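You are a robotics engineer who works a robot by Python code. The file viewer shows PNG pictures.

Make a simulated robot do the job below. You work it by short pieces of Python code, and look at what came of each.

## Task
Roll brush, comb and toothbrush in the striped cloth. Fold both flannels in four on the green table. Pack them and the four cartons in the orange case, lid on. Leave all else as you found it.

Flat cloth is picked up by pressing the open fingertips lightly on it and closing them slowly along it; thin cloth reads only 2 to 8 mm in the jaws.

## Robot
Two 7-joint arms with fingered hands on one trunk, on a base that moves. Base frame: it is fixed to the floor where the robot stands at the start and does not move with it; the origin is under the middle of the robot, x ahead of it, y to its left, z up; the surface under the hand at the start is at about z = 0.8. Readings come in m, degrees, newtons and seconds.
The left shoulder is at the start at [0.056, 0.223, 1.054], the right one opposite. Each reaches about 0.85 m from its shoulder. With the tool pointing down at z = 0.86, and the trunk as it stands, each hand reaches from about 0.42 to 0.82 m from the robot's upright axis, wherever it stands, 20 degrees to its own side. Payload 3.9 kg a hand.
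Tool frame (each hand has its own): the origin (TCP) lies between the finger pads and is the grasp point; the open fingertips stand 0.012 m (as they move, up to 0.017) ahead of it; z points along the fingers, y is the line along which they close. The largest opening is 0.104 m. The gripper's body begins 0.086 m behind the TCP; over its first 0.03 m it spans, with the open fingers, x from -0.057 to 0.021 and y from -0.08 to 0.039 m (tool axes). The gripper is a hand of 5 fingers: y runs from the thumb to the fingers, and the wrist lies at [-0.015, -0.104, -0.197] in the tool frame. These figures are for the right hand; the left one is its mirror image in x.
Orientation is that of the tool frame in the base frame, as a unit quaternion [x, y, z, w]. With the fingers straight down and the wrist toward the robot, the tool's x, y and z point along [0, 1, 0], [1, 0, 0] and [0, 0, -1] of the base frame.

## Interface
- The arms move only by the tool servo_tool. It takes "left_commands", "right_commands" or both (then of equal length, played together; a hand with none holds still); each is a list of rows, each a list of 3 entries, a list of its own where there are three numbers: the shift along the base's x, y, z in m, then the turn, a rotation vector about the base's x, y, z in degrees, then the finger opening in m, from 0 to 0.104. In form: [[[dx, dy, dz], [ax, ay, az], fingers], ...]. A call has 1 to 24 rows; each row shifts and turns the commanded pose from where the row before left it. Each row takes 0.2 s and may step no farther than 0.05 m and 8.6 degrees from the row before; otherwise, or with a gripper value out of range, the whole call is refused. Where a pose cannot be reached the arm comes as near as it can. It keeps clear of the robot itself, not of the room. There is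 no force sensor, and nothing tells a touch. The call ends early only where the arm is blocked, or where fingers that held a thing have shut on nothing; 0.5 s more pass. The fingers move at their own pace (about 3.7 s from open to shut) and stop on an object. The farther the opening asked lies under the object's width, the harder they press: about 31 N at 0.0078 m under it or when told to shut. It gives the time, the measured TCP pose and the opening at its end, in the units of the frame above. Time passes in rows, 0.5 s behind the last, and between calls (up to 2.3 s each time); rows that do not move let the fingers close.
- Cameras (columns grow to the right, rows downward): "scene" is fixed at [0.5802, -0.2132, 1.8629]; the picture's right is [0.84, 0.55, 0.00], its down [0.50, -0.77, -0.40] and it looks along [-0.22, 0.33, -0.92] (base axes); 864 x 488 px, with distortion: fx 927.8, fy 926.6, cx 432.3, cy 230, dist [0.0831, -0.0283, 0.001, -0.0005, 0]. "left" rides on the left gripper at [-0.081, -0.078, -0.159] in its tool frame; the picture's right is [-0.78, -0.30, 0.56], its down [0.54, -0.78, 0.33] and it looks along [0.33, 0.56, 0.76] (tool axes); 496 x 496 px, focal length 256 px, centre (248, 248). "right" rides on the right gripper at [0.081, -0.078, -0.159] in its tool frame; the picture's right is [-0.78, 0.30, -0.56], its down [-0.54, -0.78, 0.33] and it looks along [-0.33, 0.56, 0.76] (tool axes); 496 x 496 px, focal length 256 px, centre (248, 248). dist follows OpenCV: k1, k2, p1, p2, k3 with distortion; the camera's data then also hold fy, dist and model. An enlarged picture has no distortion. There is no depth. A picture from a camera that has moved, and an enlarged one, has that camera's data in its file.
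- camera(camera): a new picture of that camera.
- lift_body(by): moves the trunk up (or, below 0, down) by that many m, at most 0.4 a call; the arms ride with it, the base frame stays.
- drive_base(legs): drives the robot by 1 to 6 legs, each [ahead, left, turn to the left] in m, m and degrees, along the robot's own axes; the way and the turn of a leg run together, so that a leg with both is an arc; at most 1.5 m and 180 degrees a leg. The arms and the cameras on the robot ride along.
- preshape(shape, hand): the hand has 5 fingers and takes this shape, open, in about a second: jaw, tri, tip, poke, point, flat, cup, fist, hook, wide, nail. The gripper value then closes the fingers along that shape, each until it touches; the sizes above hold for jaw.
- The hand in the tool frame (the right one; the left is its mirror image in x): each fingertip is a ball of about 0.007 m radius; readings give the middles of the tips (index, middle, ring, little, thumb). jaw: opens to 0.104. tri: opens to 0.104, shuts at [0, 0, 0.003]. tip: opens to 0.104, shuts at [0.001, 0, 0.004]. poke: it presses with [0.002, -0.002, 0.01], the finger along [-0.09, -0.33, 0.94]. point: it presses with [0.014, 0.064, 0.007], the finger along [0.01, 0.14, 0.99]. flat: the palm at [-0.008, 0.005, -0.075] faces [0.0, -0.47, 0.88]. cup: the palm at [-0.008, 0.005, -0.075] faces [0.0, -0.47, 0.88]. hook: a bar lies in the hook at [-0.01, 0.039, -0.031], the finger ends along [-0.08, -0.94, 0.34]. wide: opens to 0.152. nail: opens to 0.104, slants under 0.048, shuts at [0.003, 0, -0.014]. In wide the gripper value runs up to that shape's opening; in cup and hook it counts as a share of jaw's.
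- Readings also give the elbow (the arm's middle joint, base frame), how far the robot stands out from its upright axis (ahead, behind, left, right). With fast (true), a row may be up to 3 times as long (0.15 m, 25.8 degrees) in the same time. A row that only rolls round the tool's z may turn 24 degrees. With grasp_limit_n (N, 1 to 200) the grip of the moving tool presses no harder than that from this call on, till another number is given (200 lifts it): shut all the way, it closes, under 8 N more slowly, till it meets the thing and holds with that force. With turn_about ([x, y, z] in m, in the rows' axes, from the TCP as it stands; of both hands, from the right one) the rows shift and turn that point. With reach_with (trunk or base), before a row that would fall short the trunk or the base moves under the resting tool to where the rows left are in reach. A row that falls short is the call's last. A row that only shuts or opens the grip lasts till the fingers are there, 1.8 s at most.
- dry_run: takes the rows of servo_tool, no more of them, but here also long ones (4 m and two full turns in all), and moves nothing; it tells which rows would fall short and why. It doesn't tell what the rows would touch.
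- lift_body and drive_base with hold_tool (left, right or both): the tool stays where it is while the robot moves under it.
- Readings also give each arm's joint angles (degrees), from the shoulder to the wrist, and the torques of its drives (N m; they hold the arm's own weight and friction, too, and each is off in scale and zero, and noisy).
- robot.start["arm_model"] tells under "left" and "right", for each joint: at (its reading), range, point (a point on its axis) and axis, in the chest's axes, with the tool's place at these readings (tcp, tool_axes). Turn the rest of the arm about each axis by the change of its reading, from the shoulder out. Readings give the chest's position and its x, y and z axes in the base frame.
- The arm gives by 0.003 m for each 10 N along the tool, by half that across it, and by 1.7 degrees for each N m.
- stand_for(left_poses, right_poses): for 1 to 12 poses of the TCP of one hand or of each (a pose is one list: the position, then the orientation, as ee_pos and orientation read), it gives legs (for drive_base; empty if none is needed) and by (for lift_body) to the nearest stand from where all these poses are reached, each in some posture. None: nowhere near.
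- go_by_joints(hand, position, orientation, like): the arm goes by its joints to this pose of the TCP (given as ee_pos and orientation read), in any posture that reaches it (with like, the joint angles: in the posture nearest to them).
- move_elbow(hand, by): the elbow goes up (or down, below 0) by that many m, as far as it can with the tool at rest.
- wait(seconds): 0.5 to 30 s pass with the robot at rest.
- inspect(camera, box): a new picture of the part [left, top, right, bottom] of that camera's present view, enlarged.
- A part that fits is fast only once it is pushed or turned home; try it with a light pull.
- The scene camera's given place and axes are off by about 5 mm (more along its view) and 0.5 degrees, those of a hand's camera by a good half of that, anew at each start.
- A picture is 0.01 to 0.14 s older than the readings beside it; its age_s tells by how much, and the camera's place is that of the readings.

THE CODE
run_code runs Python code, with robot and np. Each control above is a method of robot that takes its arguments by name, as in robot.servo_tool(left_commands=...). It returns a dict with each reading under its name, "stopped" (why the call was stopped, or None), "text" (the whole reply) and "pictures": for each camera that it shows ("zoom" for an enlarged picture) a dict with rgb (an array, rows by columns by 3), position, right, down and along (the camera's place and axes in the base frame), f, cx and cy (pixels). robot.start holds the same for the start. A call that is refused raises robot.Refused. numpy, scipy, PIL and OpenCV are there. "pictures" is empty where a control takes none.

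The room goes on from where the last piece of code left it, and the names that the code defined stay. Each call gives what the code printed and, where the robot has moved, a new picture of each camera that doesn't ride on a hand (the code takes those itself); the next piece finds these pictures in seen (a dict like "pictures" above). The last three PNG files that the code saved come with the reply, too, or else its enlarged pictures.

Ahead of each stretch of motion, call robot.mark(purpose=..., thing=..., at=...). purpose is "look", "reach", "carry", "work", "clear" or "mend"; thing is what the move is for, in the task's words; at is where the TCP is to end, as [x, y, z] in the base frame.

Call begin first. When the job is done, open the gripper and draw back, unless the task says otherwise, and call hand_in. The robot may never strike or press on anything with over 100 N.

Request:
begin()

```text
The code runs in /workdir/runs/start0.
t: 0.0
left_ee_pos: [0.3952, 0.3218, 0.9631]
left_orientation: [0.707, 0.707, -0.001, 0.0]
left_width: 0.1037
left_shape: jaw
left_fingertips: [[-0.0061, 0.0581, 0.0031], [0.0117, 0.0594, 0.0038], [0.0266, 0.0598, -0.0003], [0.0428, 0.0568, -0.0198], [-0.0003, -0.0576, 0.0027]]
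left_joint angles: [50.6, 72.9, -8.4, 134.7, 75.1, -99.2, 45.4]
left_joint torques: [9.95, 6.09, 6.65, -1.28, -0.68, 0.75, -0.06]
left_elbow: [0.137, 0.535, 0.993]
right_ee_pos: [0.4734, -0.0509, 0.9351]
right_orientation: [0.708, 0.707, -0.001, -0.001]
right_width: 0.1037
right_shape: jaw
right_fingertips: [[0.0061, 0.0581, 0.0031], [-0.0104, 0.0589, 0.0038], [-0.0277, 0.0593, -0.0008], [-0.043, 0.0569, -0.0186], [0.0, -0.0588, 0.0016]]
right_joint angles: [104.3, 29.1, -79.8, 118.5, 62.6, -97.4, 85.1]
right_joint torques: [15.28, -0.89, 6.99, -0.79, -0.8, 0.0, -0.12]
right_elbow: [0.351, -0.365, 1.083]
trunk travel left (down, up): [-0.178, 0.213]
robot x, y, heading: [0.002, 0.0008, -0.1]
stands out: [0.55, 0.42, 0.61, 0.43]
chest position: [0.0184, 0.0013, 1.06]
chest axes: [[0.9866, -0.0003, -0.1633], [0.0001, 1.0, -0.0013], [0.1633, 0.0012, 0.9866]]
at 0 s; pictures: scene
```

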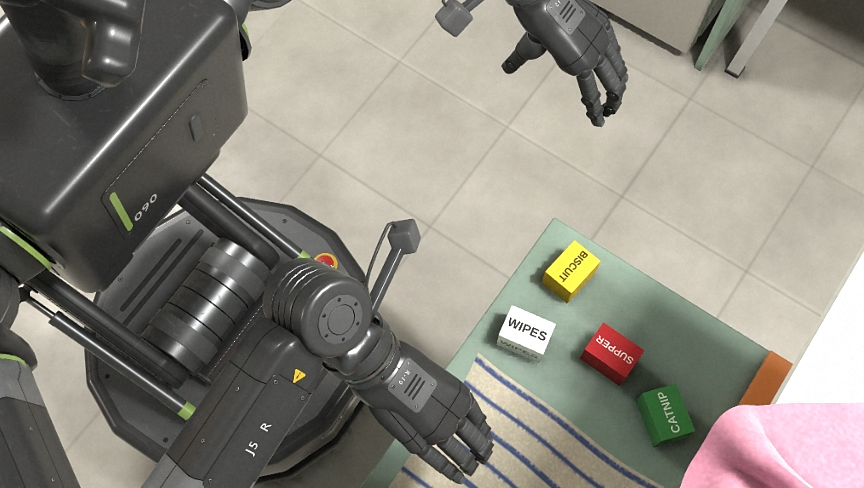

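```python
from PIL import Image
import numpy as np, json
def save(p,name):
    Image.fromarray(p['rgb']).save(name)
print(robot.start.keys())
print(robot.start['arm_model'])
for c in ['left','right']:
    r=robot.camera(camera=c)
    p=r['pictures'][c]
    print(c,{k:v for k,v in p.items() if k!='rgb'})
    Image.fromarray(p['rgb']).resize((992,992),Image.LANCZOS).save(c+'.png')
print({k:v for k,v in robot.start['pictures']['scene'].items() if k!='rgb'})
```

```text
dict_keys(['stopped', 'text', 't', 'left_ee_pos', 'left_orientation', 'left_width', 'left_shape', 'left_fingertips', 'left_joint angles', 'left_joint torques', 'left_elbow', 'right_ee_pos', 'right_orientation', 'right_width', 'right_shape', 'right_fingertips', 'right_joint angles', 'right_joint torques', 'right_elbow', 'trunk travel left (down, up)', 'robot x, y, heading', 'stands out', 'chest position', 'chest axes', 'pictures', 'arm_model'])
{'left': {'at': [50.56, 72.9, -8.38, 134.74, 75.07, -99.19, 45.43], 'range': [[-66.0, 170.0], [-23.0, 147.0], [-147.0, 147.0], [2.0, 144.0], [-164.0, 164.0], [-115.0, 115.0], [-172.0, 172.0]], 'point': [[0.0385, 0.1522, 0.0006], [0.0384, 0.2217, 0.0007], [0.0608, 0.3157, -0.0175], [0.1275, 0.5341, -0.0464], [0.1762, 0.4789, 0.0196], [0.2507, 0.3342, 0.1452], [0.2905, 0.3342, 0.1073]], 'axis': [[0.0002, -1.0, -0.0012], [0.6342, -0.0008, 0.7732], [-0.2271, -0.9561, 0.1852], [0.6387, -0.2898, -0.7128], [-0.3624, 0.7039, -0.6109], [-0.4914, -0.7013, -0.5165], [-0.724, -0.0008, 0.6898]], 'slides': [False, False, False, False, False, False, False], 'tcp': [0.3859, 0.3194, -0.0324], 'tool_axes': [[-0.0001, 1.0, 0.0011], [0.9866, -0.0001, 0.1631], [0.1631, 0.0011, -0.9866]]}, 'right': {'at': [104.28, 29.15, -79.81, 118.5, 62.57, -97.45, 85.08], 'range': [[-66.0, 170.0], [-23.0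, 147.0], [-147.0, 147.0], [2.0, 144.0], [-164.0, 164.0], [-115.0, 115.0], [-172.0, 172.0]], 'point': [[0.0385, -0.1549, 0.0003], [0.0385, -0.2244, 0.0002], [0.1217, -0.2723, 0.0214], [0.3242, -0.3668, 0.0767], [0.3397, -0.2716, 0.0981], [0.3326, -0.0685, 0.1296], [0.3725, -0.0684, 0.0916]], 'axis': [[0.0002, -1.0, -0.0012], [0.248, 0.0013, -0.9688], [0.8462, -0.4871, 0.216], [-0.3275, -0.1557, 0.9319], [-0.0344, 0.9876, 0.1529], [0.6873, -0.0877, 0.7211], [0.7239, 0.0008, -0.6899]], 'slides': [False, False, False, False, False, False, False], 'tcp': [0.4678, -0.0532, -0.048], 'tool_axes': [[0.0008, 1.0, 0.002], [0.9866, -0.0011, 0.163], [0.163, 0.0018, -0.9866]]}}
left {'position': array([0.317 , 0.2406, 1.1231]), 'right': array([-0.2963, -0.7775, -0.5548]), 'down': array([-0.7775,  0.5337, -0.3326]), 'along': array([ 0.5547,  0.3327, -0.7626]), 'f': 255.6, 'cx': 248.0, 'cy': 248.0, 'age_s': 0.106}
right {'position': array([0.3962, 0.0301, 1.0941]), 'right': array([ 0.2961, -0.7757,  0.5573]), 'down': array([-0.7777, -0.5345, -0.3308]), 'along': array([ 0.5545, -0.3354, -0.7615]), 'f': 255.6, 'cx': 248.0, 'cy': 248.0, 'age_s': 0.092}
{'position': array([ 0.5802, -0.2132,  1.8629]), 'right': array([0.8376, 0.5463, 0.    ]), 'down': array([ 0.5016, -0.769 , -0.3962]), 'along': array([-0.2164,  0.3319, -0.9182]), 'f': 927.8, 'cx': 432.3, 'cy': 230.0, 'fy': 926.6, 'dist': array([ 0.0831, -0.0283,  0.001 , -0.0005,  0.    ]), 'model': 'radial', 'age_s': 0.104}
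at 0 s; pictures: left.png, right.png
```

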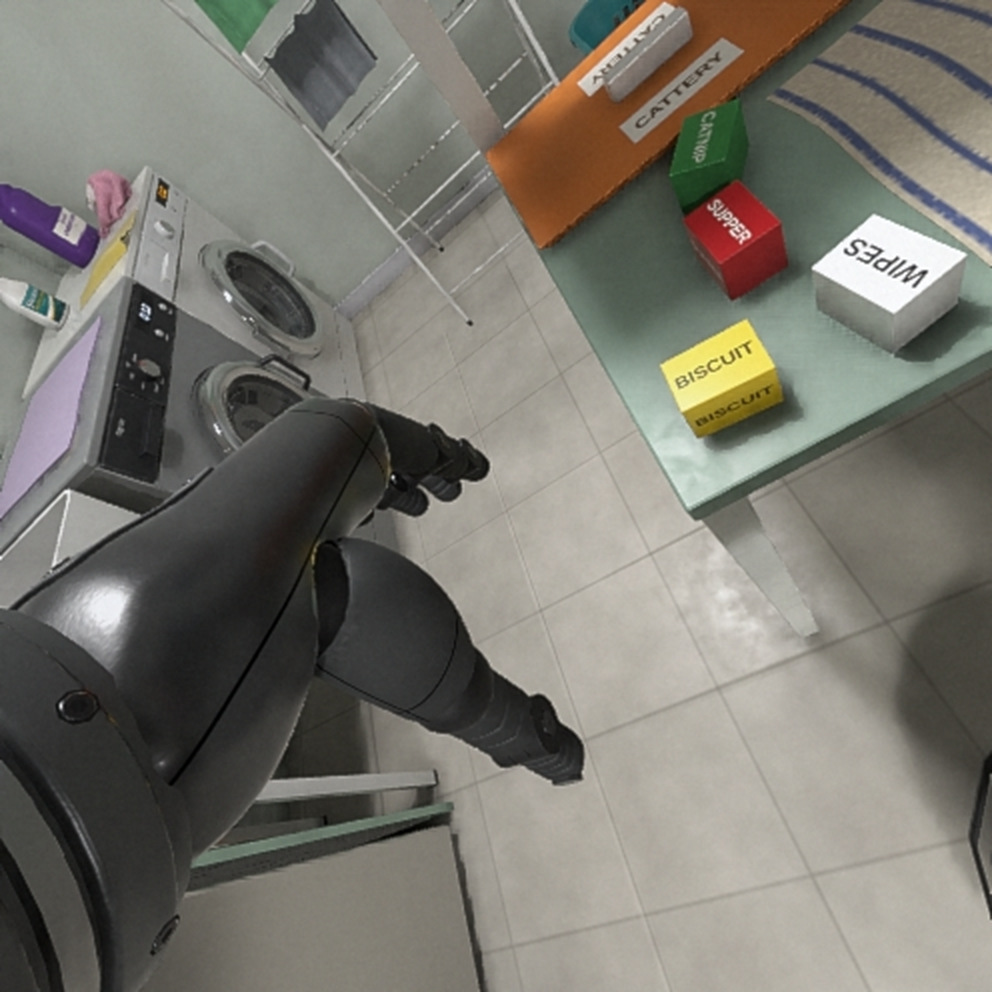

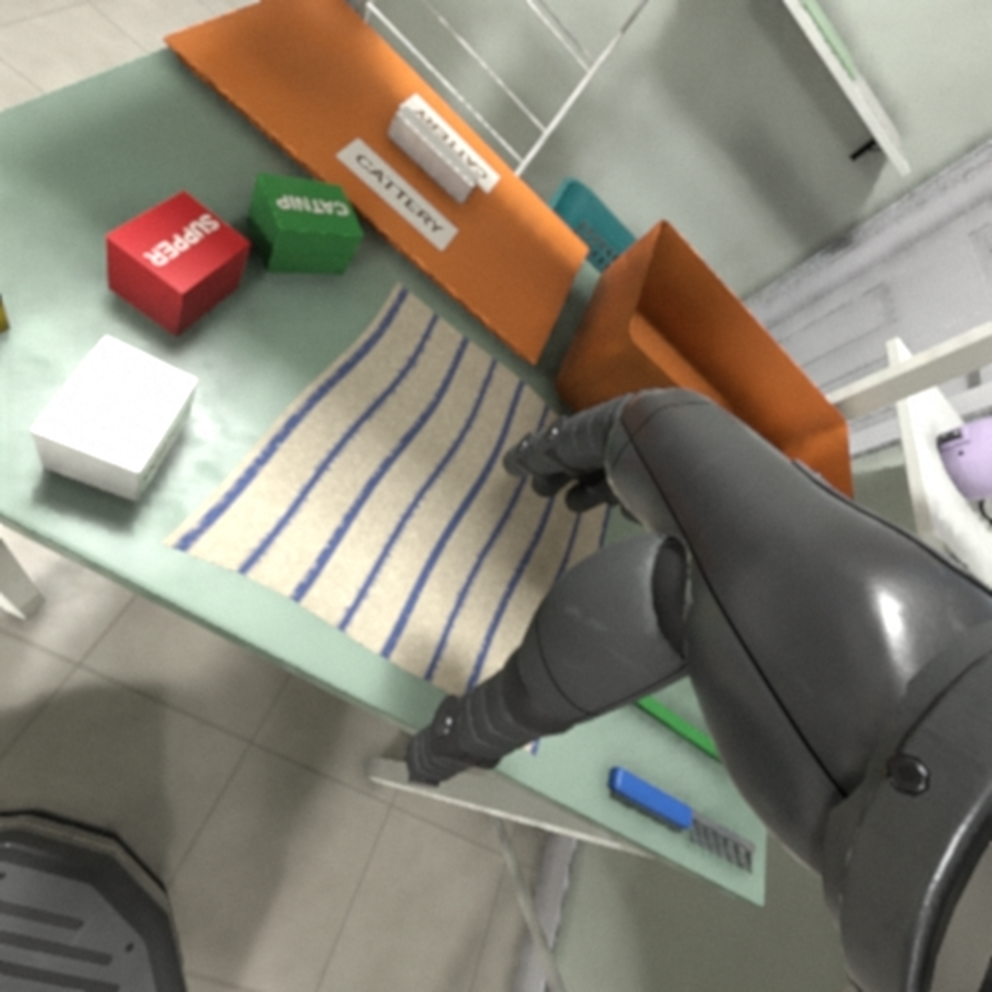

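```python
def zoom(cam,box,name):
    r=robot.inspect(camera=cam,box=box)
    p=r['pictures']['zoom']; save(p,name); return p
p=zoom('scene',[432,200,864,488],'z1.png'); print(p['rgb'].shape,{k:v for k,v in p.items() if k!='rgb'})
p=zoom('left',[0,0,248,248],'z2.png');print(p['rgb'].shape)
p=zoom('right',[248,0,496,248],'z3.png')
```

```text
(486, 864, 3) {'position': array([ 0.5802, -0.2132,  1.8629]), 'right': array([0.8376, 0.5463, 0.    ]), 'down': array([ 0.5016, -0.769 , -0.3962]), 'along': array([-0.2164,  0.3319, -0.9182]), 'f': 1575.0, 'cx': 84.3, 'cy': 50.9, 'age_s': 0.104}
(496, 496, 3)
at 0 s; pictures: z1.png, z2.png, z3.png
```

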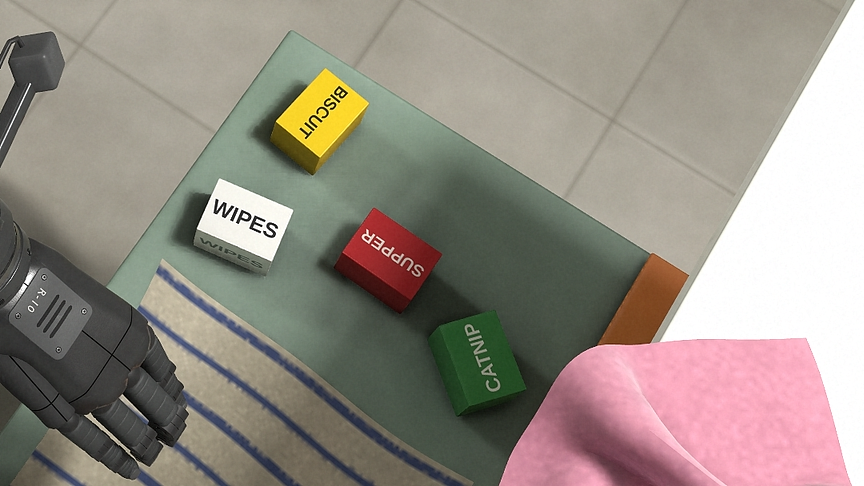

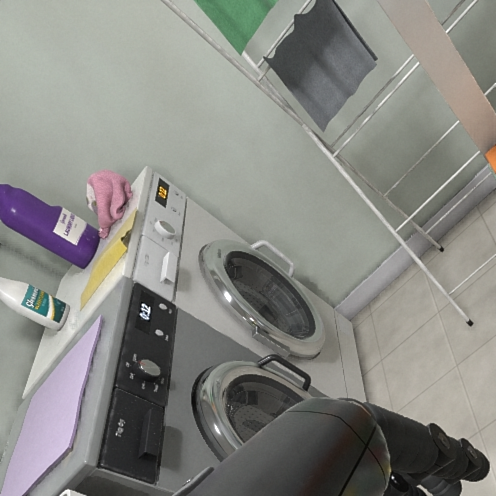

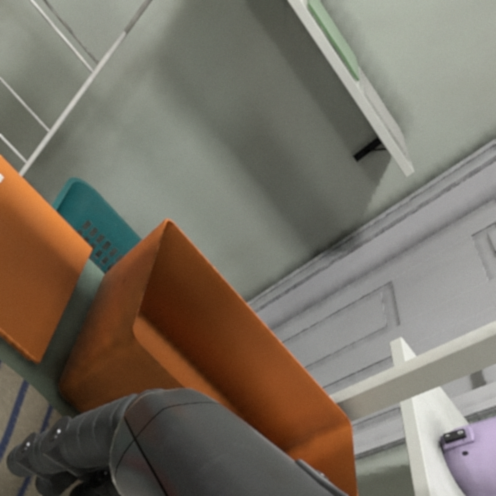

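```python
import cv2
from scipy.spatial.transform import Rotation as R
def ray(p,u,v):
    f=p['f']; fy=p.get('fy',f)
    if 'dist' in p and p['dist'] is not None:
        K=np.array([[f,0,p['cx']],[0,fy,p['cy']],[0,0,1]])
        x,y=cv2.undistortPoints(np.array([[[u,v]]],float),K,np.array(p['dist']))[0,0]
    else:
        x,y=(u-p['cx'])/f,(v-p['cy'])/fy
    d=np.array(p['along'])+x*np.array(p['right'])+y*np.array(p['down'])
    return np.array(p['position']),d/np.linalg.norm(d)
def onz(p,u,v,z):
    o,d=ray(p,u,v); return o+d*(z-o[2])/d[2]
def proj(p,X):
    X=np.array(X,float)-p['position']
    x,y,z=X@p['right'],X@p['down'],X@p['along']
    x=x/z;y=y/z
    if 'dist' in p and p['dist'] is not None:
        k1,k2,p1,p2,k3=p['dist']; r2=x*x+y*y; c=1+k1*r2+k2*r2*r2+k3*r2**3
        x,y=x*c+2*p1*x*y+p2*(r2+2*x*x), y*c+p1*(r2+2*y*y)+2*p2*x*y
    return np.array([p['cx']+p['f']*x,p['cy']+p.get('fy',p['f'])*y]).T
def tri(obs):
    A=np.zeros((3,3));b=np.zeros(3)
    for p,u,v in obs:
        o,d=ray(p,u,v); M=np.eye(3)-np.outer(d,d);A+=M;b+=M@o
    X=np.linalg.solve(A,b)
    return X,[np.round(proj(p,X)-[u,v],1) for p,u,v in obs]
np.set_printoptions(precision=4,suppress=True,linewidth=150)
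def cam(c):
    return robot.camera(camera=c)['pictures'][c]
def big(p,name,s=2):
    im=Image.fromarray(p['rgb']); im.resize((int(im.width*s),int(im.height*s)),Image.LANCZOS).save(name)
S0=robot.start['pictures']['scene']; L0=cam('left'); R0=cam('right')
print('table corner',tri([(S0,554,218),(L0,692/2,514/2)]))
print('lid corner',tri([(S0,772,351),(L0,541/2,248/2),(R0,165/2,39/2)]))
print('cloth corner',tri([(S0,478,353),(R0,163/2,544/2)]))
print('cloth corner2',tri([(L0,766/2,98/2),(R0,399/2,283/2)]))
print('lid corner far',tri([(S0,792,363),(L0,488/2,153/2)]))
for n,(u,v) in dict(tabRcorner=(764,905),lidnearR=(537,364),lidfarR=(589,250),casebottom=(556,384),combL=(612,780),combR=(752,858),green=(640,702),clothR=(535,755)).items():
    print(n,onz(R0,u/2,v/2,0.8))
```

```text
table corner (array([0.4487, 0.2595, 0.8134]), [array([-2.,  1.]), array([-2.3, -0.3])])
lid corner (array([0.743 , 0.2448, 0.821 ]), [array([-1.8,  3.3]), array([-1.7, -0.8]), array([-2.8, -0.5])])
cloth corner (array([0.4635, 0.0593, 0.8274]), [array([-1.1,  0.8]), array([-1.2, -1.5])])
cloth corner2 (array([0.7192, 0.0435, 0.8057]), [array([-0.5, -0.8]), array([-0.4,  0.9])])
lid corner far (array([0.7565, 0.2254, 0.9013]), [array([ 7.8, -7.5]), array([ 6.9, -1.5])])
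tabRcorner [ 0.4313 -0.4386  0.8   ]
lidnearR [ 0.7591 -0.0908  0.8   ]
lidfarR [ 0.9731 -0.0987  0.8   ]
casebottom [ 0.7545 -0.1158  0.8   ]
combL [ 0.4643 -0.2602  0.8   ]
combR [ 0.4586 -0.4223  0.8   ]
green [ 0.5256 -0.2765  0.8   ]
clothR [ 0.4569 -0.1906  0.8   ]
at 0 s; pictures: none, as the robot has not moved
```

```python
state={'last':robot.start}
def upd(r):
    state['last']=r
    if r.get('stopped'): print('STOPPED:',r['stopped'])
    return r
def pose(h):
    r=state['last']; return np.array(r[h+'_ee_pos'],float),R.from_quat(r[h+'_orientation'])
cmd={h:[*pose(h),0.104] for h in ('left','right')}
def sync(h=None):
    for k in ([h] if h else ('left','right')):
        p,q=pose(k); cmd[k][0]=p; cmd[k][1]=q
DOWN=R.from_matrix(np.array([[0,1,0],[1,0,0],[0,0,-1]],float).T)
def ori(yaw=0,pitch=0,roll=0):
    # pitch>0: fingers swing toward tool +y (forward); roll about the forward axis; then yaw about z
    return R.from_euler('z',yaw,degrees=True)*R.from_euler('x',roll,degrees=True)*R.from_euler('y',-pitch,degrees=True)*DOWN
def need(start,wps,step,ang):
    ns=[];p,q,w=start
    for wp in wps:
        P,Q,W=wp[:3]
        P=p if P is None else np.array(P,float); Q=q if Q is None else Q
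        st=wp[3] if len(wp)>3 and wp[3] else step
        n=max(1,int(np.ceil(np.linalg.norm(P-p)/st-1e-6)),int(np.ceil(np.degrees((Q*q.inv()).magnitude())/ang-1e-6)))
        if len(wp)>4: n=max(n,wp[4])
        ns.append(n);p,q=P,Q
    return ns
def mkrows(start,wps,ns):
    rows=[];poses=[];p,q,w=start
    for wp,n in zip(wps,ns):
        P,Q,W=wp[:3]
        P=p if P is None else np.array(P,float); Q=q if Q is None else Q; W=w if W is None else W
        dv=(Q*q.inv()).as_rotvec(degrees=True)
        for i in range(n):
            rows.append([[float(x) for x in (P-p)/n],[float(x) for x in dv/n],float(W)])
            poses.append([p+(P-p)*(i+1)/n,R.from_rotvec(dv*(i+1)/n,degrees=True)*q,W])
        p,q,w=P,Q,W
    return rows,poses
def plan(left=None,right=None,step=0.045,ang=8.0):
    W={h:w for h,w in (('left',left),('right',right)) if w}
    N={h:need(cmd[h],w,step,ang) for h,w in W.items()}
    if len(W)==2:
        assert len(left)==len(right)
        m=[max(a,b) for a,b in zip(N['left'],N['right'])]; N={h:m for h in W}
    return {h:mkrows(cmd[h],W[h],N[h]) for h in W}
def show(r=None):
    r=r or state['last']
    for h in ('left','right'):
        p=np.array(r[h+'_ee_pos']);q=R.from_quat(r[h+'_orientation'])
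        print(h,p,'err mm',np.round((p-cmd[h][0])*1000,1),'deg',np.round((q*cmd[h][1].inv()).as_rotvec(degrees=True),1),'w',r[h+'_width'],'J',r[h+'_joint angles'],'elb',r[h+'_elbow'])
    print('t',r['t'],'base',r['robot x, y, heading'],'chest',r['chest position'])
def go(left=None,right=None,step=0.045,ang=8.0,quiet=False,**kw):
    pl=plan(left,right,step,ang)
    n=len(next(iter(pl.values()))[0])
    k=int(np.ceil(n/24)); m=int(np.ceil(n/k))
    for i in range(0,n,m):
        r=upd(robot.servo_tool(**{h+'_commands':v[0][i:i+m] for h,v in pl.items()},**kw))
        for h,v in pl.items(): cmd[h]=list(v[1][min(i+m,n)-1])
        if r.get('stopped'):
            print(r['text'][:600]); show(r)
            for h in pl: sync(h)
            return r
    if not quiet: show(r)
    return r
def dry(left=None,right=None):
    pl=plan(left,right,step=10,ang=170)
    r=robot.dry_run(**{h+'_commands':v[0] for h,v in pl.items()})
    print(r['text']); return r
print(onz(L0,244,76.5,0.82),onz(S0,700,65,0),onz(S0,735,72,0))
for z in (1.1,1.2,1.3,1.4): print(z,onz(S0,864,245,z),onz(S0,772,400,z),onz(S0,864,403,z))
r=dry(left=[([0.42,0.22,1.30],ori(-50,30),None)],right=[([0.47,-0.36,1.0],ori(0),None)])
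```

```text
[0.9343 0.233  0.82  ] [0.4367 1.1576 0.    ] [0.5134 1.1838 0.    ]
1.1 [0.7248 0.2573 1.1   ] [0.7168 0.0876 1.1   ] [0.779  0.1262 1.1   ]
1.2 [0.7059 0.1956 1.2   ] [0.6989 0.0481 1.2   ] [0.753  0.0817 1.2   ]
1.3 [0.6869 0.1339 1.3   ] [0.681  0.0087 1.3   ] [0.7269 0.0372 1.3   ]
1.4 [0.668  0.0723 1.4   ] [ 0.6631 -0.0307  1.4   ] [ 0.7009 -0.0073  1.4   ]
every row is in reach
left fingertips at the last pose, as now bent (base frame): [[0.448, 0.176, 1.328], [0.462, 0.185, 1.327], [0.473, 0.197, 1.331], [0.478, 0.216, 1.346], [0.387, 0.257, 1.27]]
right fingertips at the last pose, as now bent (base frame): [[0.527, -0.355, 0.998], [0.528, -0.372, 0.997], [0.528, -0.389, 1.001], [0.526, -0.404, 1.02], [0.41, -0.361, 0.999]]
at 0 s; pictures: scene
```

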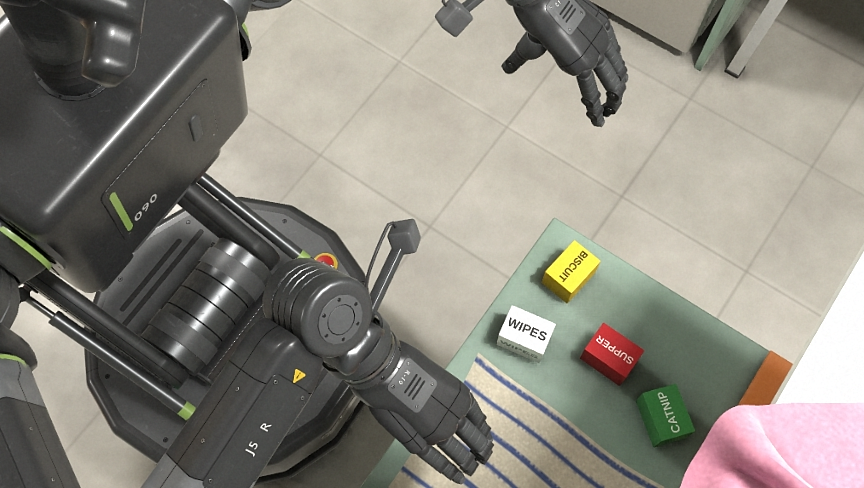

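```python
robot.mark(purpose="look",thing="flannels on the shelf; brush, comb and toothbrush",at=[0.47,-0.36,1.0])
r=go(left=[([0.42,0.22,1.30],ori(-50,30),None)],right=[([0.47,-0.36,1.0],ori(0),None)])
L1=cam('left');R1=cam('right');big(L1,'left.png');big(R1,'right.png')
```

```text
left [0.4192 0.2183 1.3007] err mm [-0.8 -1.7  0.7] deg [-0.   0.1  0.1] w 0.1037 J [112.0, 43.1, -20.4, 91.4, 97.4, -100.3, 9.9] elb [0.291, 0.442, 1.125]
right [ 0.4694 -0.3607  1.0015] err mm [-0.6 -0.7  1.5] deg [ 0.   0.2 -0.1] w 0.1037 J [104.3, 77.4, -66.7, 115.0, 80.4, -85.6, 36.6] elb [0.145, -0.539, 1.069]
t 3.0 base [0.002, 0.0008, -0.1] chest [0.0184, -0.0004, 1.0594]
at 3 s; pictures: scene, left.png, right.png
```

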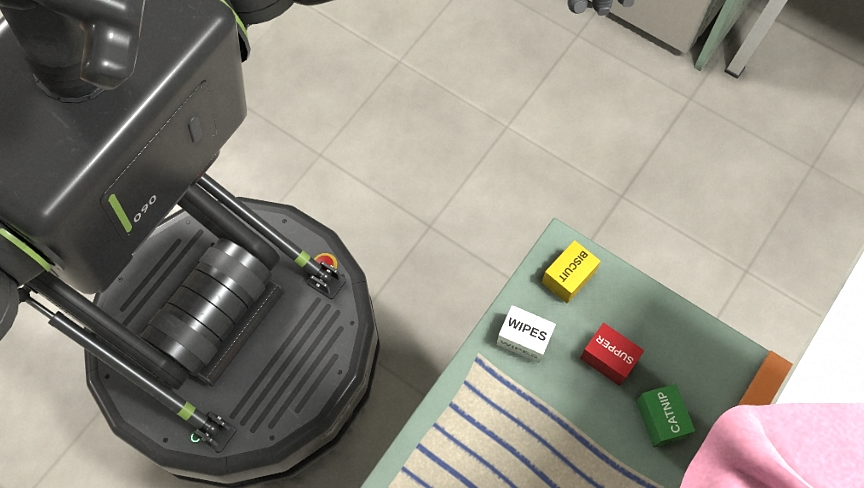

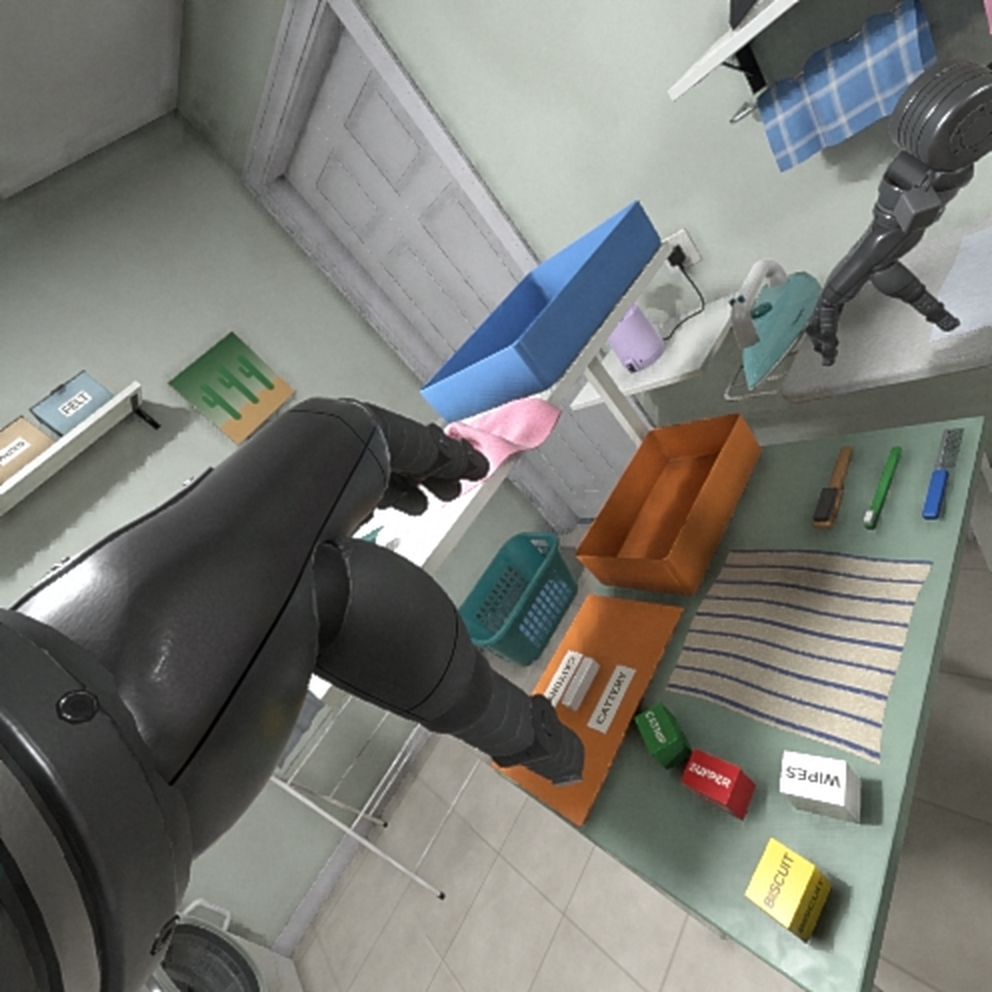

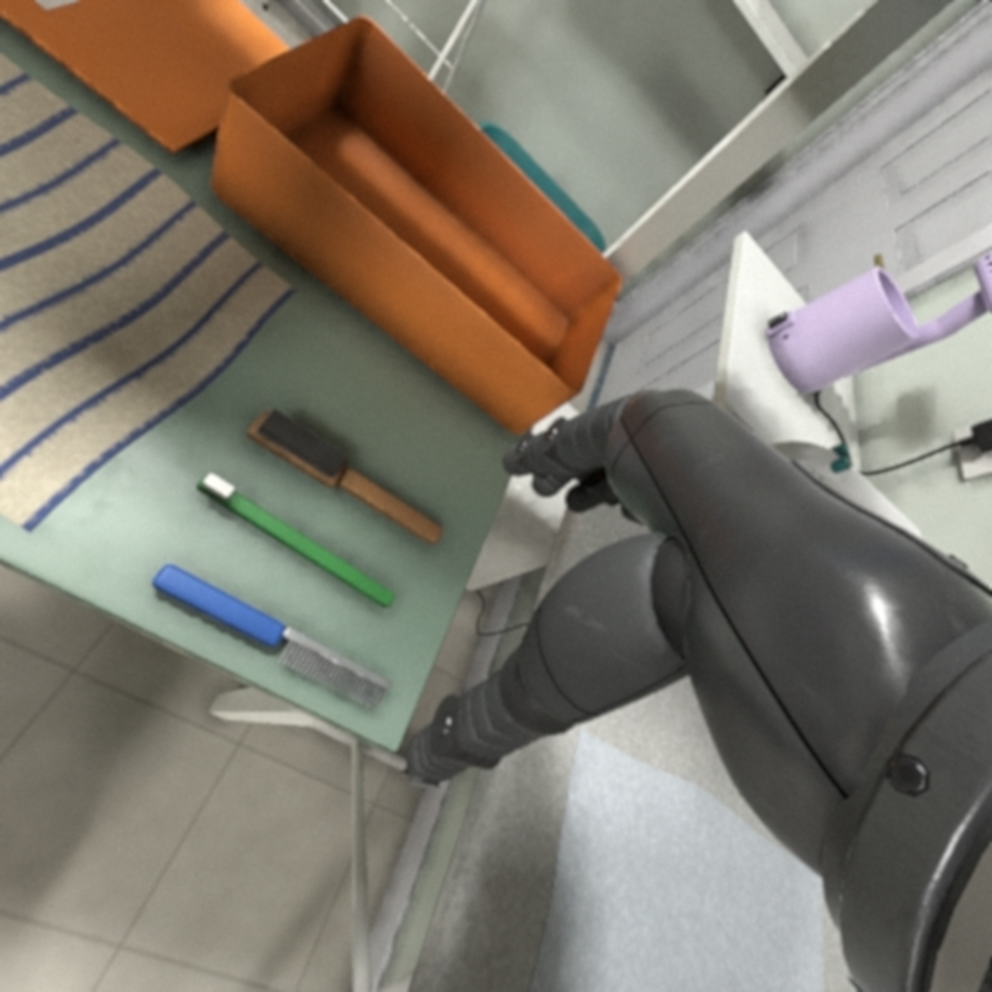

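```python
Z1=zoom('left',[150,170,310,330],'z1.png')
Z2=zoom('left',[270,190,496,416],'z2.png')
Z3=zoom('right',[60,190,240,370],'z3.png')
for z,n in ((Z1,'z1.png'),(Z2,'z2.png'),(Z3,'z3.png')): big(z,n)
```

```text
at 3 s; pictures: z1.png, z2.png, z3.png
```

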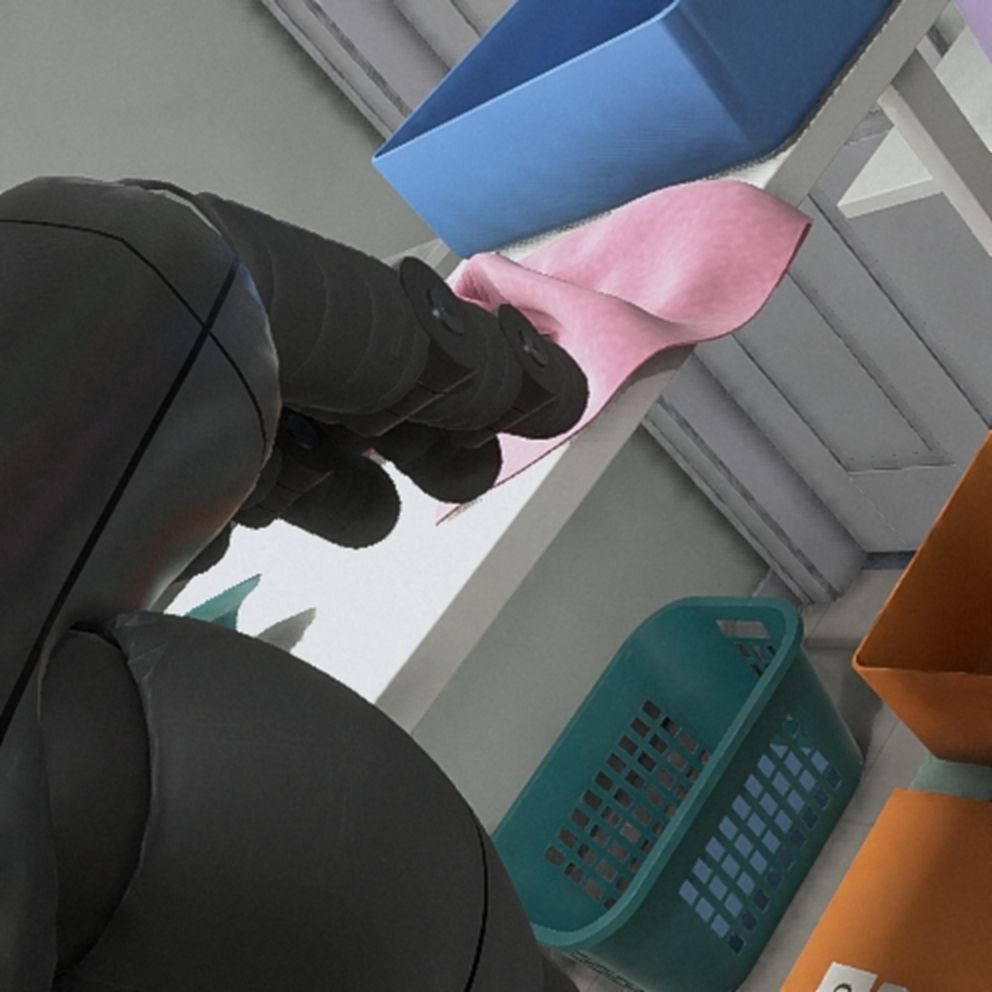

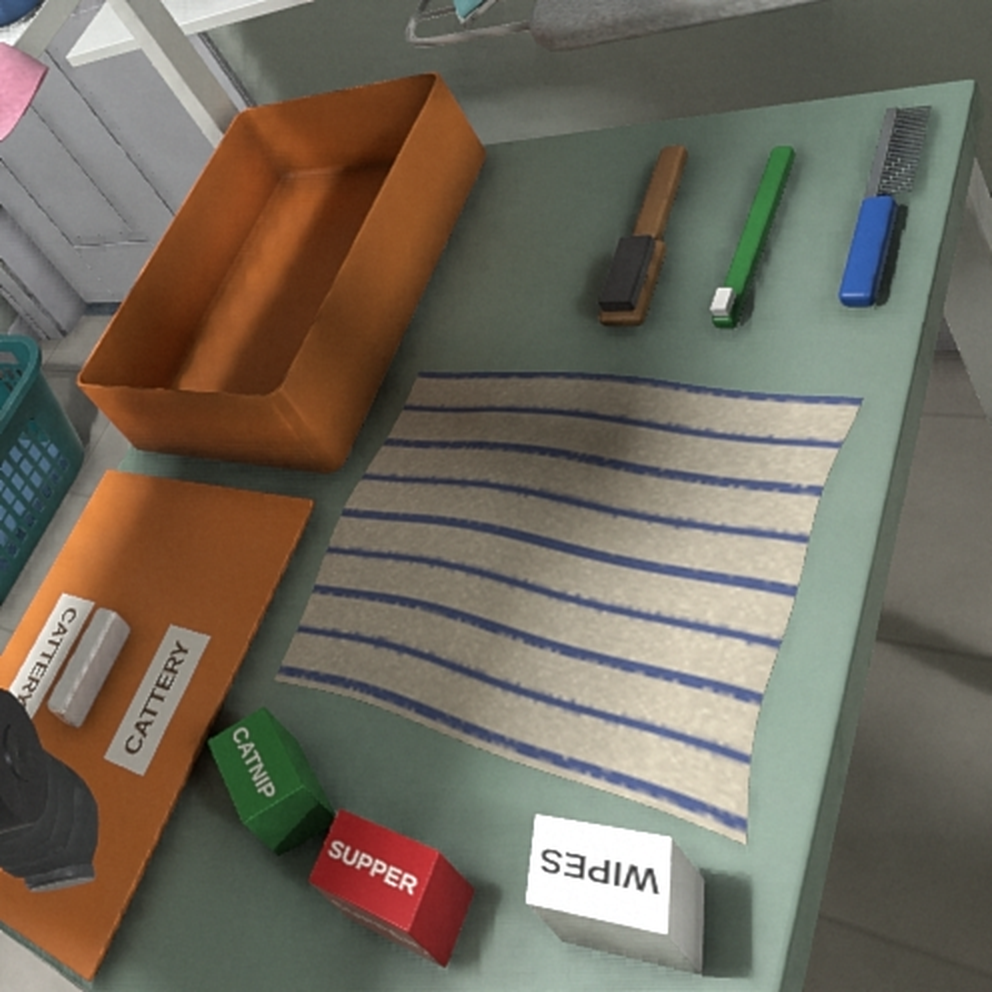

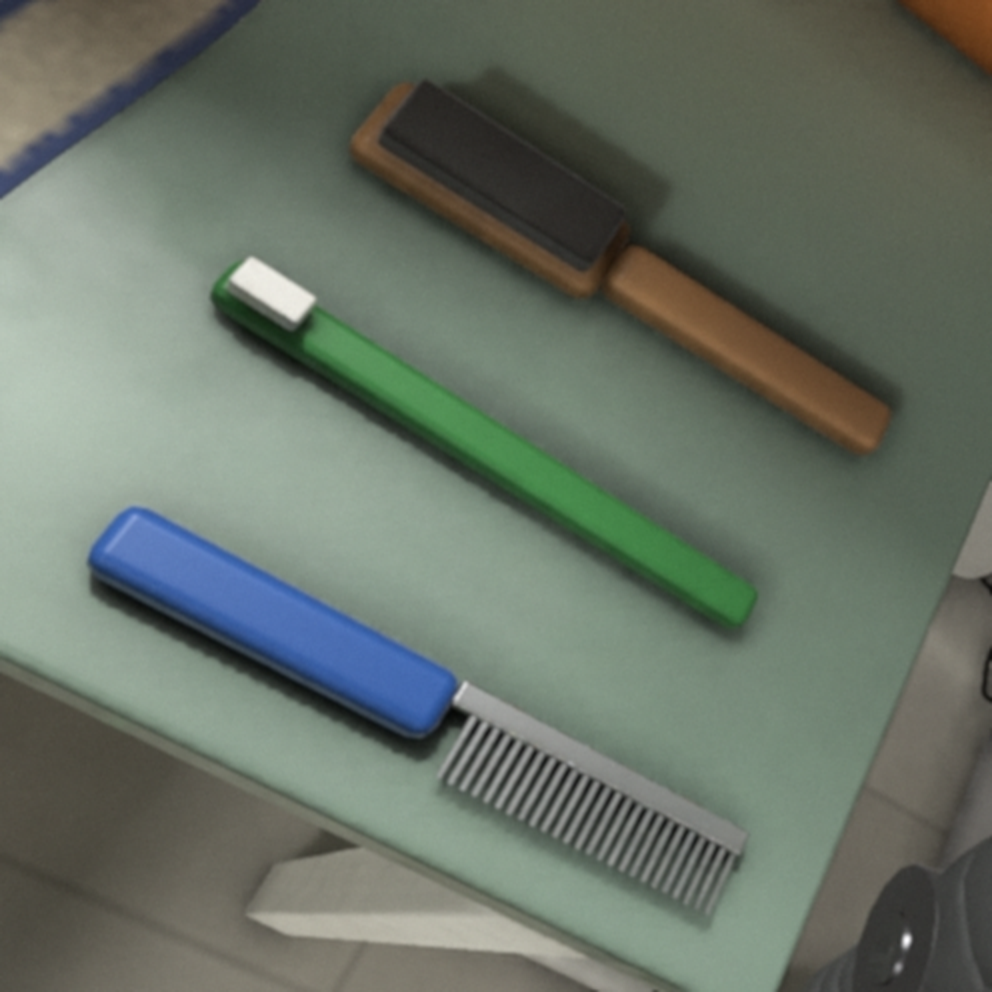

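```python
def T(name,*obs):
    X,e=tri([(p,u/s,v/s) for p,u,v,s in obs]); print(name,X,[tuple(x) for x in e]); return X
T('table near right',(Z2,974,80,2),(R1,399,750,2),(R0,764,905,2))
T('cloth near right',(Z2,863,398,2),(R1,30,532,2),(R0,535,755,2))
T('cloth far right',(Z2,419,372,2),(R1,298,293,2))
T('cloth far left',(Z2,275,680,2),(R0,399,283,2),(L0,766,98,2))
T('cloth near left',(Z2,747,845,2),(R0,163,544,2),(S0,478,353,1))
T('tooth head top a',(Z2,733,289,2),(Z3,294,322,2))
T('tooth head top b',(Z2,710,308,2),(Z3,251,256,2))
T('tooth end',(Z2,785,148,2),(Z3,745,607,2))
T('brush end',(Z2,677,148,2),(Z3,878,428,2))
T('brush bristle corner',(Z2,598,303,2),(Z3,426,81,2))
T('brush bristle corner2',(Z2,630,304,2),(Z3,382,132,2))
T('comb handle end',(Z2,854,296,2),(Z3,118,538,2))
T('comb spine end',(Z2,888,108,2),(Z3,747,835,2))
T('comb tooth end',(Z2,932,106,2),(Z3,708,914,2))
T('case top near left',(Z2,277,393,2),(R1,232,88,2),(R0,632,320,2))
T('case top far left',(Z2,78,382,2),(R1,362,17,2),(R0,664,220,2))
T('case top far right',(Z2,243,112,2),(R1,620,278,2),(R0,848,425,2))
T('case top near right',(Z2,437,73,2),(R1,577,395,2))
T('case bot near left',(Z2,340,470,2),(R1,214,192,2))
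T('case bot near right',(Z2,486,152,2),(R1,520,436,2))
T('lid near right',(Z2,314,499,2),(R1,175,150,2),(R0,537,362,2))
T('lid far right',(Z2,108,471,2),(R0,589,248,2))
T('lid near left',(Z2,93,980,2),(R0,165,39,2),(L0,541,248,2),(S0,772,351,1))
T('pink corner',(Z1,437,524,2),(S0,863,403,1))
T('pink corner?',(Z1,437,524,2),(S0,740,406,1))
```

```text
table near right [ 0.4302 -0.4384  0.8014] [(np.float64(-2.2), np.float64(1.7)), (np.float64(0.2), np.float64(1.0)), (np.float64(0.8), np.float64(1.1))]
cloth near right [ 0.4548 -0.1882  0.8063] [(np.float64(-1.8), np.float64(1.7)), (np.float64(-0.2), np.float64(0.3)), (np.float64(1.2), np.float64(1.4))]
cloth far right [ 0.7031 -0.2059  0.8086] [(np.float64(-0.2), np.float64(-0.2)), (np.float64(-0.1), np.float64(0.1))]
cloth far left [0.7164 0.0431 0.8081] [(np.float64(-0.7), np.float64(1.4)), (np.float64(-0.3), np.float64(1.0)), (np.float64(0.5), np.float64(-1.8))]
cloth near left [0.4637 0.0613 0.8183] [(np.float64(-1.2), np.float64(-1.7)), (np.float64(-3.8), np.float64(-0.2)), (np.float64(-0.4), np.float64(1.6))]
tooth head top a [ 0.5178 -0.2566  0.8244] [(np.float64(-1.0), np.float64(-0.1)), (np.float64(-1.0), np.float64(1.6))]
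tooth head top b [ 0.5262 -0.2413  0.8253] [(np.float64(-0.6), np.float64(-0.1)), (np.float64(-0.7), np.float64(1.0))]
tooth end [ 0.5119 -0.3825  0.8186] [(np.float64(-1.5), np.float64(-0.0)), (np.float64(-1.2), np.float64(2.6))]
brush end [ 0.5744 -0.3949  0.8212] [(np.float64(-1.6), np.float64(-0.3)), (np.float64(-1.8), np.float64(2.7))]
brush bristle corner [ 0.5881 -0.2475  0.8273] [(np.float64(-0.4), np.float64(-0.2)), (np.float64(-0.5), np.float64(0.6))]
brush bristle corner2 [ 0.57   -0.2467  0.8259] [(np.float64(-0.5), np.float64(-0.2)), (np.float64(-0.6), np.float64(0.9))]
comb handle end [ 0.4623 -0.2541  0.8163] [(np.float64(-0.5), np.float64(-0.0)), (np.float64(-0.5), np.float64(0.8))]
comb spine end [ 0.4631 -0.4076  0.8177] [(np.float64(-1.2), np.float64(0.1)), (np.float64(-0.7), np.float64(2.1))]
comb tooth end [ 0.4438 -0.4076  0.8141] [(np.float64(-1.6), np.float64(0.3)), (np.float64(-0.8), np.float64(3.0))]
case top near left [ 0.7342 -0.1119  0.8999] [(np.float64(-4.6), np.float64(0.4)), (np.float64(-2.1), np.float64(-3.5)), (np.float64(0.1), np.float64(6.1))]
case top far left [ 0.9179 -0.1184  0.8998] [(np.float64(-0.3), np.float64(0.7)), (np.float64(-0.2), np.float64(-0.3)), (np.float64(0.7), np.float64(0.4))]
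case top far right [ 0.9062 -0.4383  0.8993] [(np.float64(-0.2), np.float64(0.1)), (np.float64(-0.2), np.float64(0.2)), (np.float64(0.3), np.float64(-0.1))]
case top near right [ 0.7187 -0.4321  0.8986] [(np.float64(0.4), np.float64(0.3)), (np.float64(0.4), np.float64(-0.3))]
case bot near left [ 0.7307 -0.1161  0.8123] [(np.float64(-1.1), np.float64(-0.7)), (np.float64(-0.6), np.float64(0.7))]
case bot near right [ 0.7197 -0.4333  0.8126] [(np.float64(-0.8), np.float64(-0.5)), (np.float64(-0.5), np.float64(0.5))]
lid near right [ 0.7331 -0.083   0.8217] [(np.float64(-1.3), np.float64(0.4)), (np.float64(-0.7), np.float64(-0.2)), (np.float64(0.6), np.float64(1.1))]
lid far right [ 0.9185 -0.0849  0.8293] [(np.float64(-0.0), np.float64(-0.1)), (np.float64(-0.0), np.float64(-0.0))]
lid near left [0.7416 0.2434 0.8221] [(np.float64(-1.9), np.float64(1.7)), (np.float64(-2.3), np.float64(-0.2)), (np.float64(-1.1), np.float64(-1.3)), (np.float64(-3.1), np.float64(3.4))]
pink corner [0.7476 0.0732 1.2169] [(np.float64(-0.8), np.float64(0.2)), (np.float64(-0.8), np.float64(0.4))]
pink corner? [0.6983 0.0586 1.216 ] [(np.float64(49.6), np.float64(-20.1)), (np.float64(45.2), np.float64(-24.0))]
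at 3 s; pictures: none, as the robot has not moved
```

```python
robot.mark(purpose="reach",thing="comb",at=[0.462,-0.305,0.82])
r=go(left=[([0.43,0.21,1.26],ori(-5,25),0.05)],right=[([0.462,-0.305,0.86],ori(0),0.04)])
print(r['left_fingertips'],r['right_fingertips'])
L2=cam('left');R2=cam('right');big(L2,'left.png');big(R2,'right.png')
```

```text
left [0.4295 0.2082 1.2615] err mm [-0.5 -1.8  1.5] deg [ 0.1 -0.1  0.5] w 0.0486 J [130.5, 47.7, -51.8, 110.1, 77.4, -106.4, 51.4] elb [0.249, 0.455, 1.185]
right [ 0.4613 -0.3054  0.8614] err mm [-0.7 -0.4  1.4] deg [ 0.   0.2 -0.1] w 0.0395 J [91.0, 77.3, -79.5, 127.6, 60.6, -70.0, 54.7] elb [0.147, -0.538, 1.044]
t 4.6 base [0.002, 0.0008, -0.1] chest [0.0182, -0.0007, 1.0597]
[[-0.0052, 0.0303, 0.0041], [0.0112, 0.0324, 0.0038], [0.0269, 0.034, 0.0002], [0.0421, 0.0346, -0.0133], [-0.0003, -0.031, 0.0038]] [[0.0066, 0.0262, 0.0041], [-0.0104, 0.0273, 0.0043], [-0.0272, 0.0279, -0.0006], [-0.0428, 0.0297, -0.013], [-0.0003, -0.0269, 0.003]]
at 5 s; pictures: scene, left.png, right.png
```

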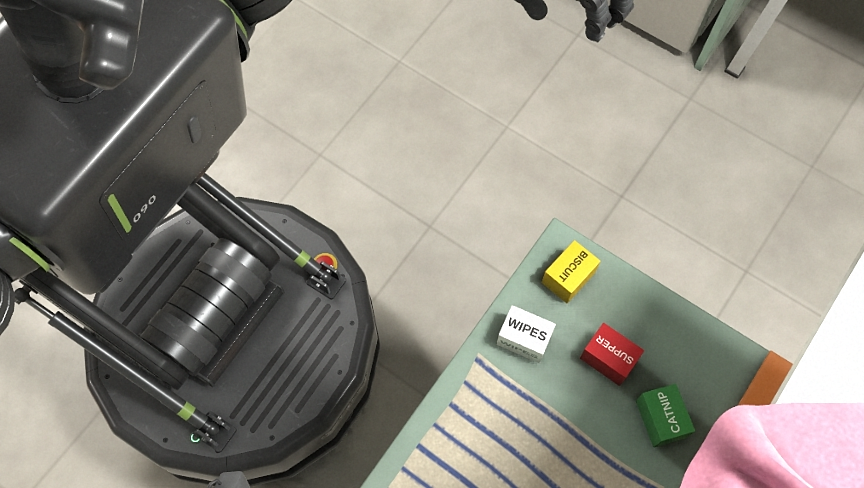

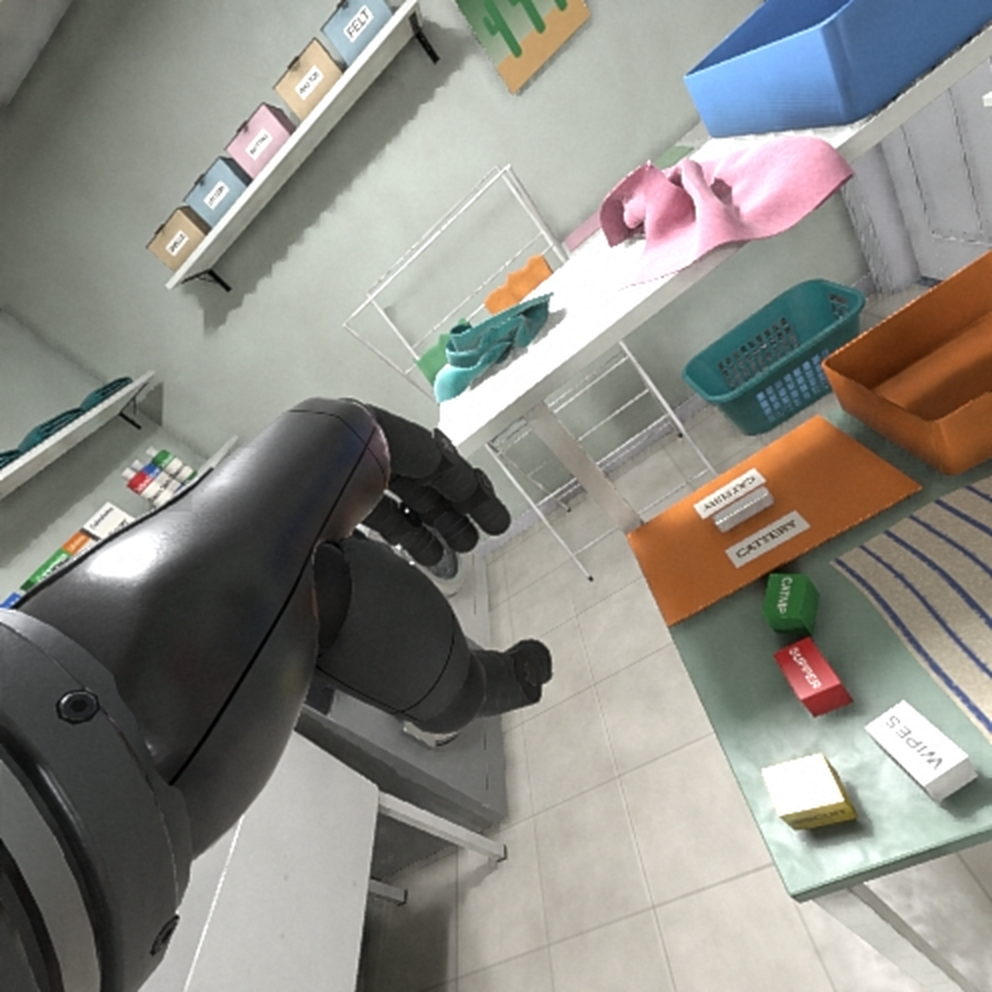

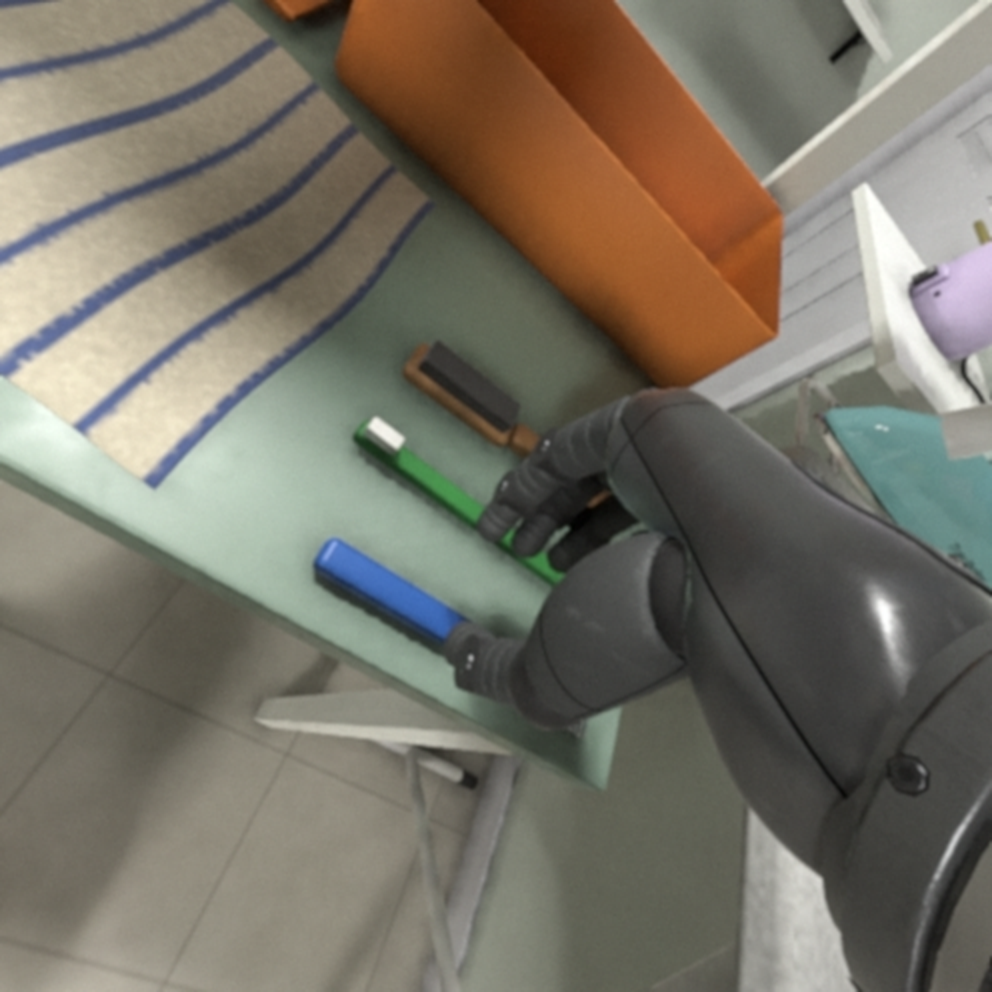

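```python
Z4=zoom('left',[205,100,305,220],'z1.png')
Z5=zoom('left',[290,40,435,185],'z2.png')
Z6=zoom('right',[140,160,300,320],'z3.png')
for z,n in ((Z4,'z1.png'),(Z5,'z2.png'),(Z6,'z3.png')): big(z,n)
```

```text
at 5 s; pictures: z1.png, z2.png, z3.png
```

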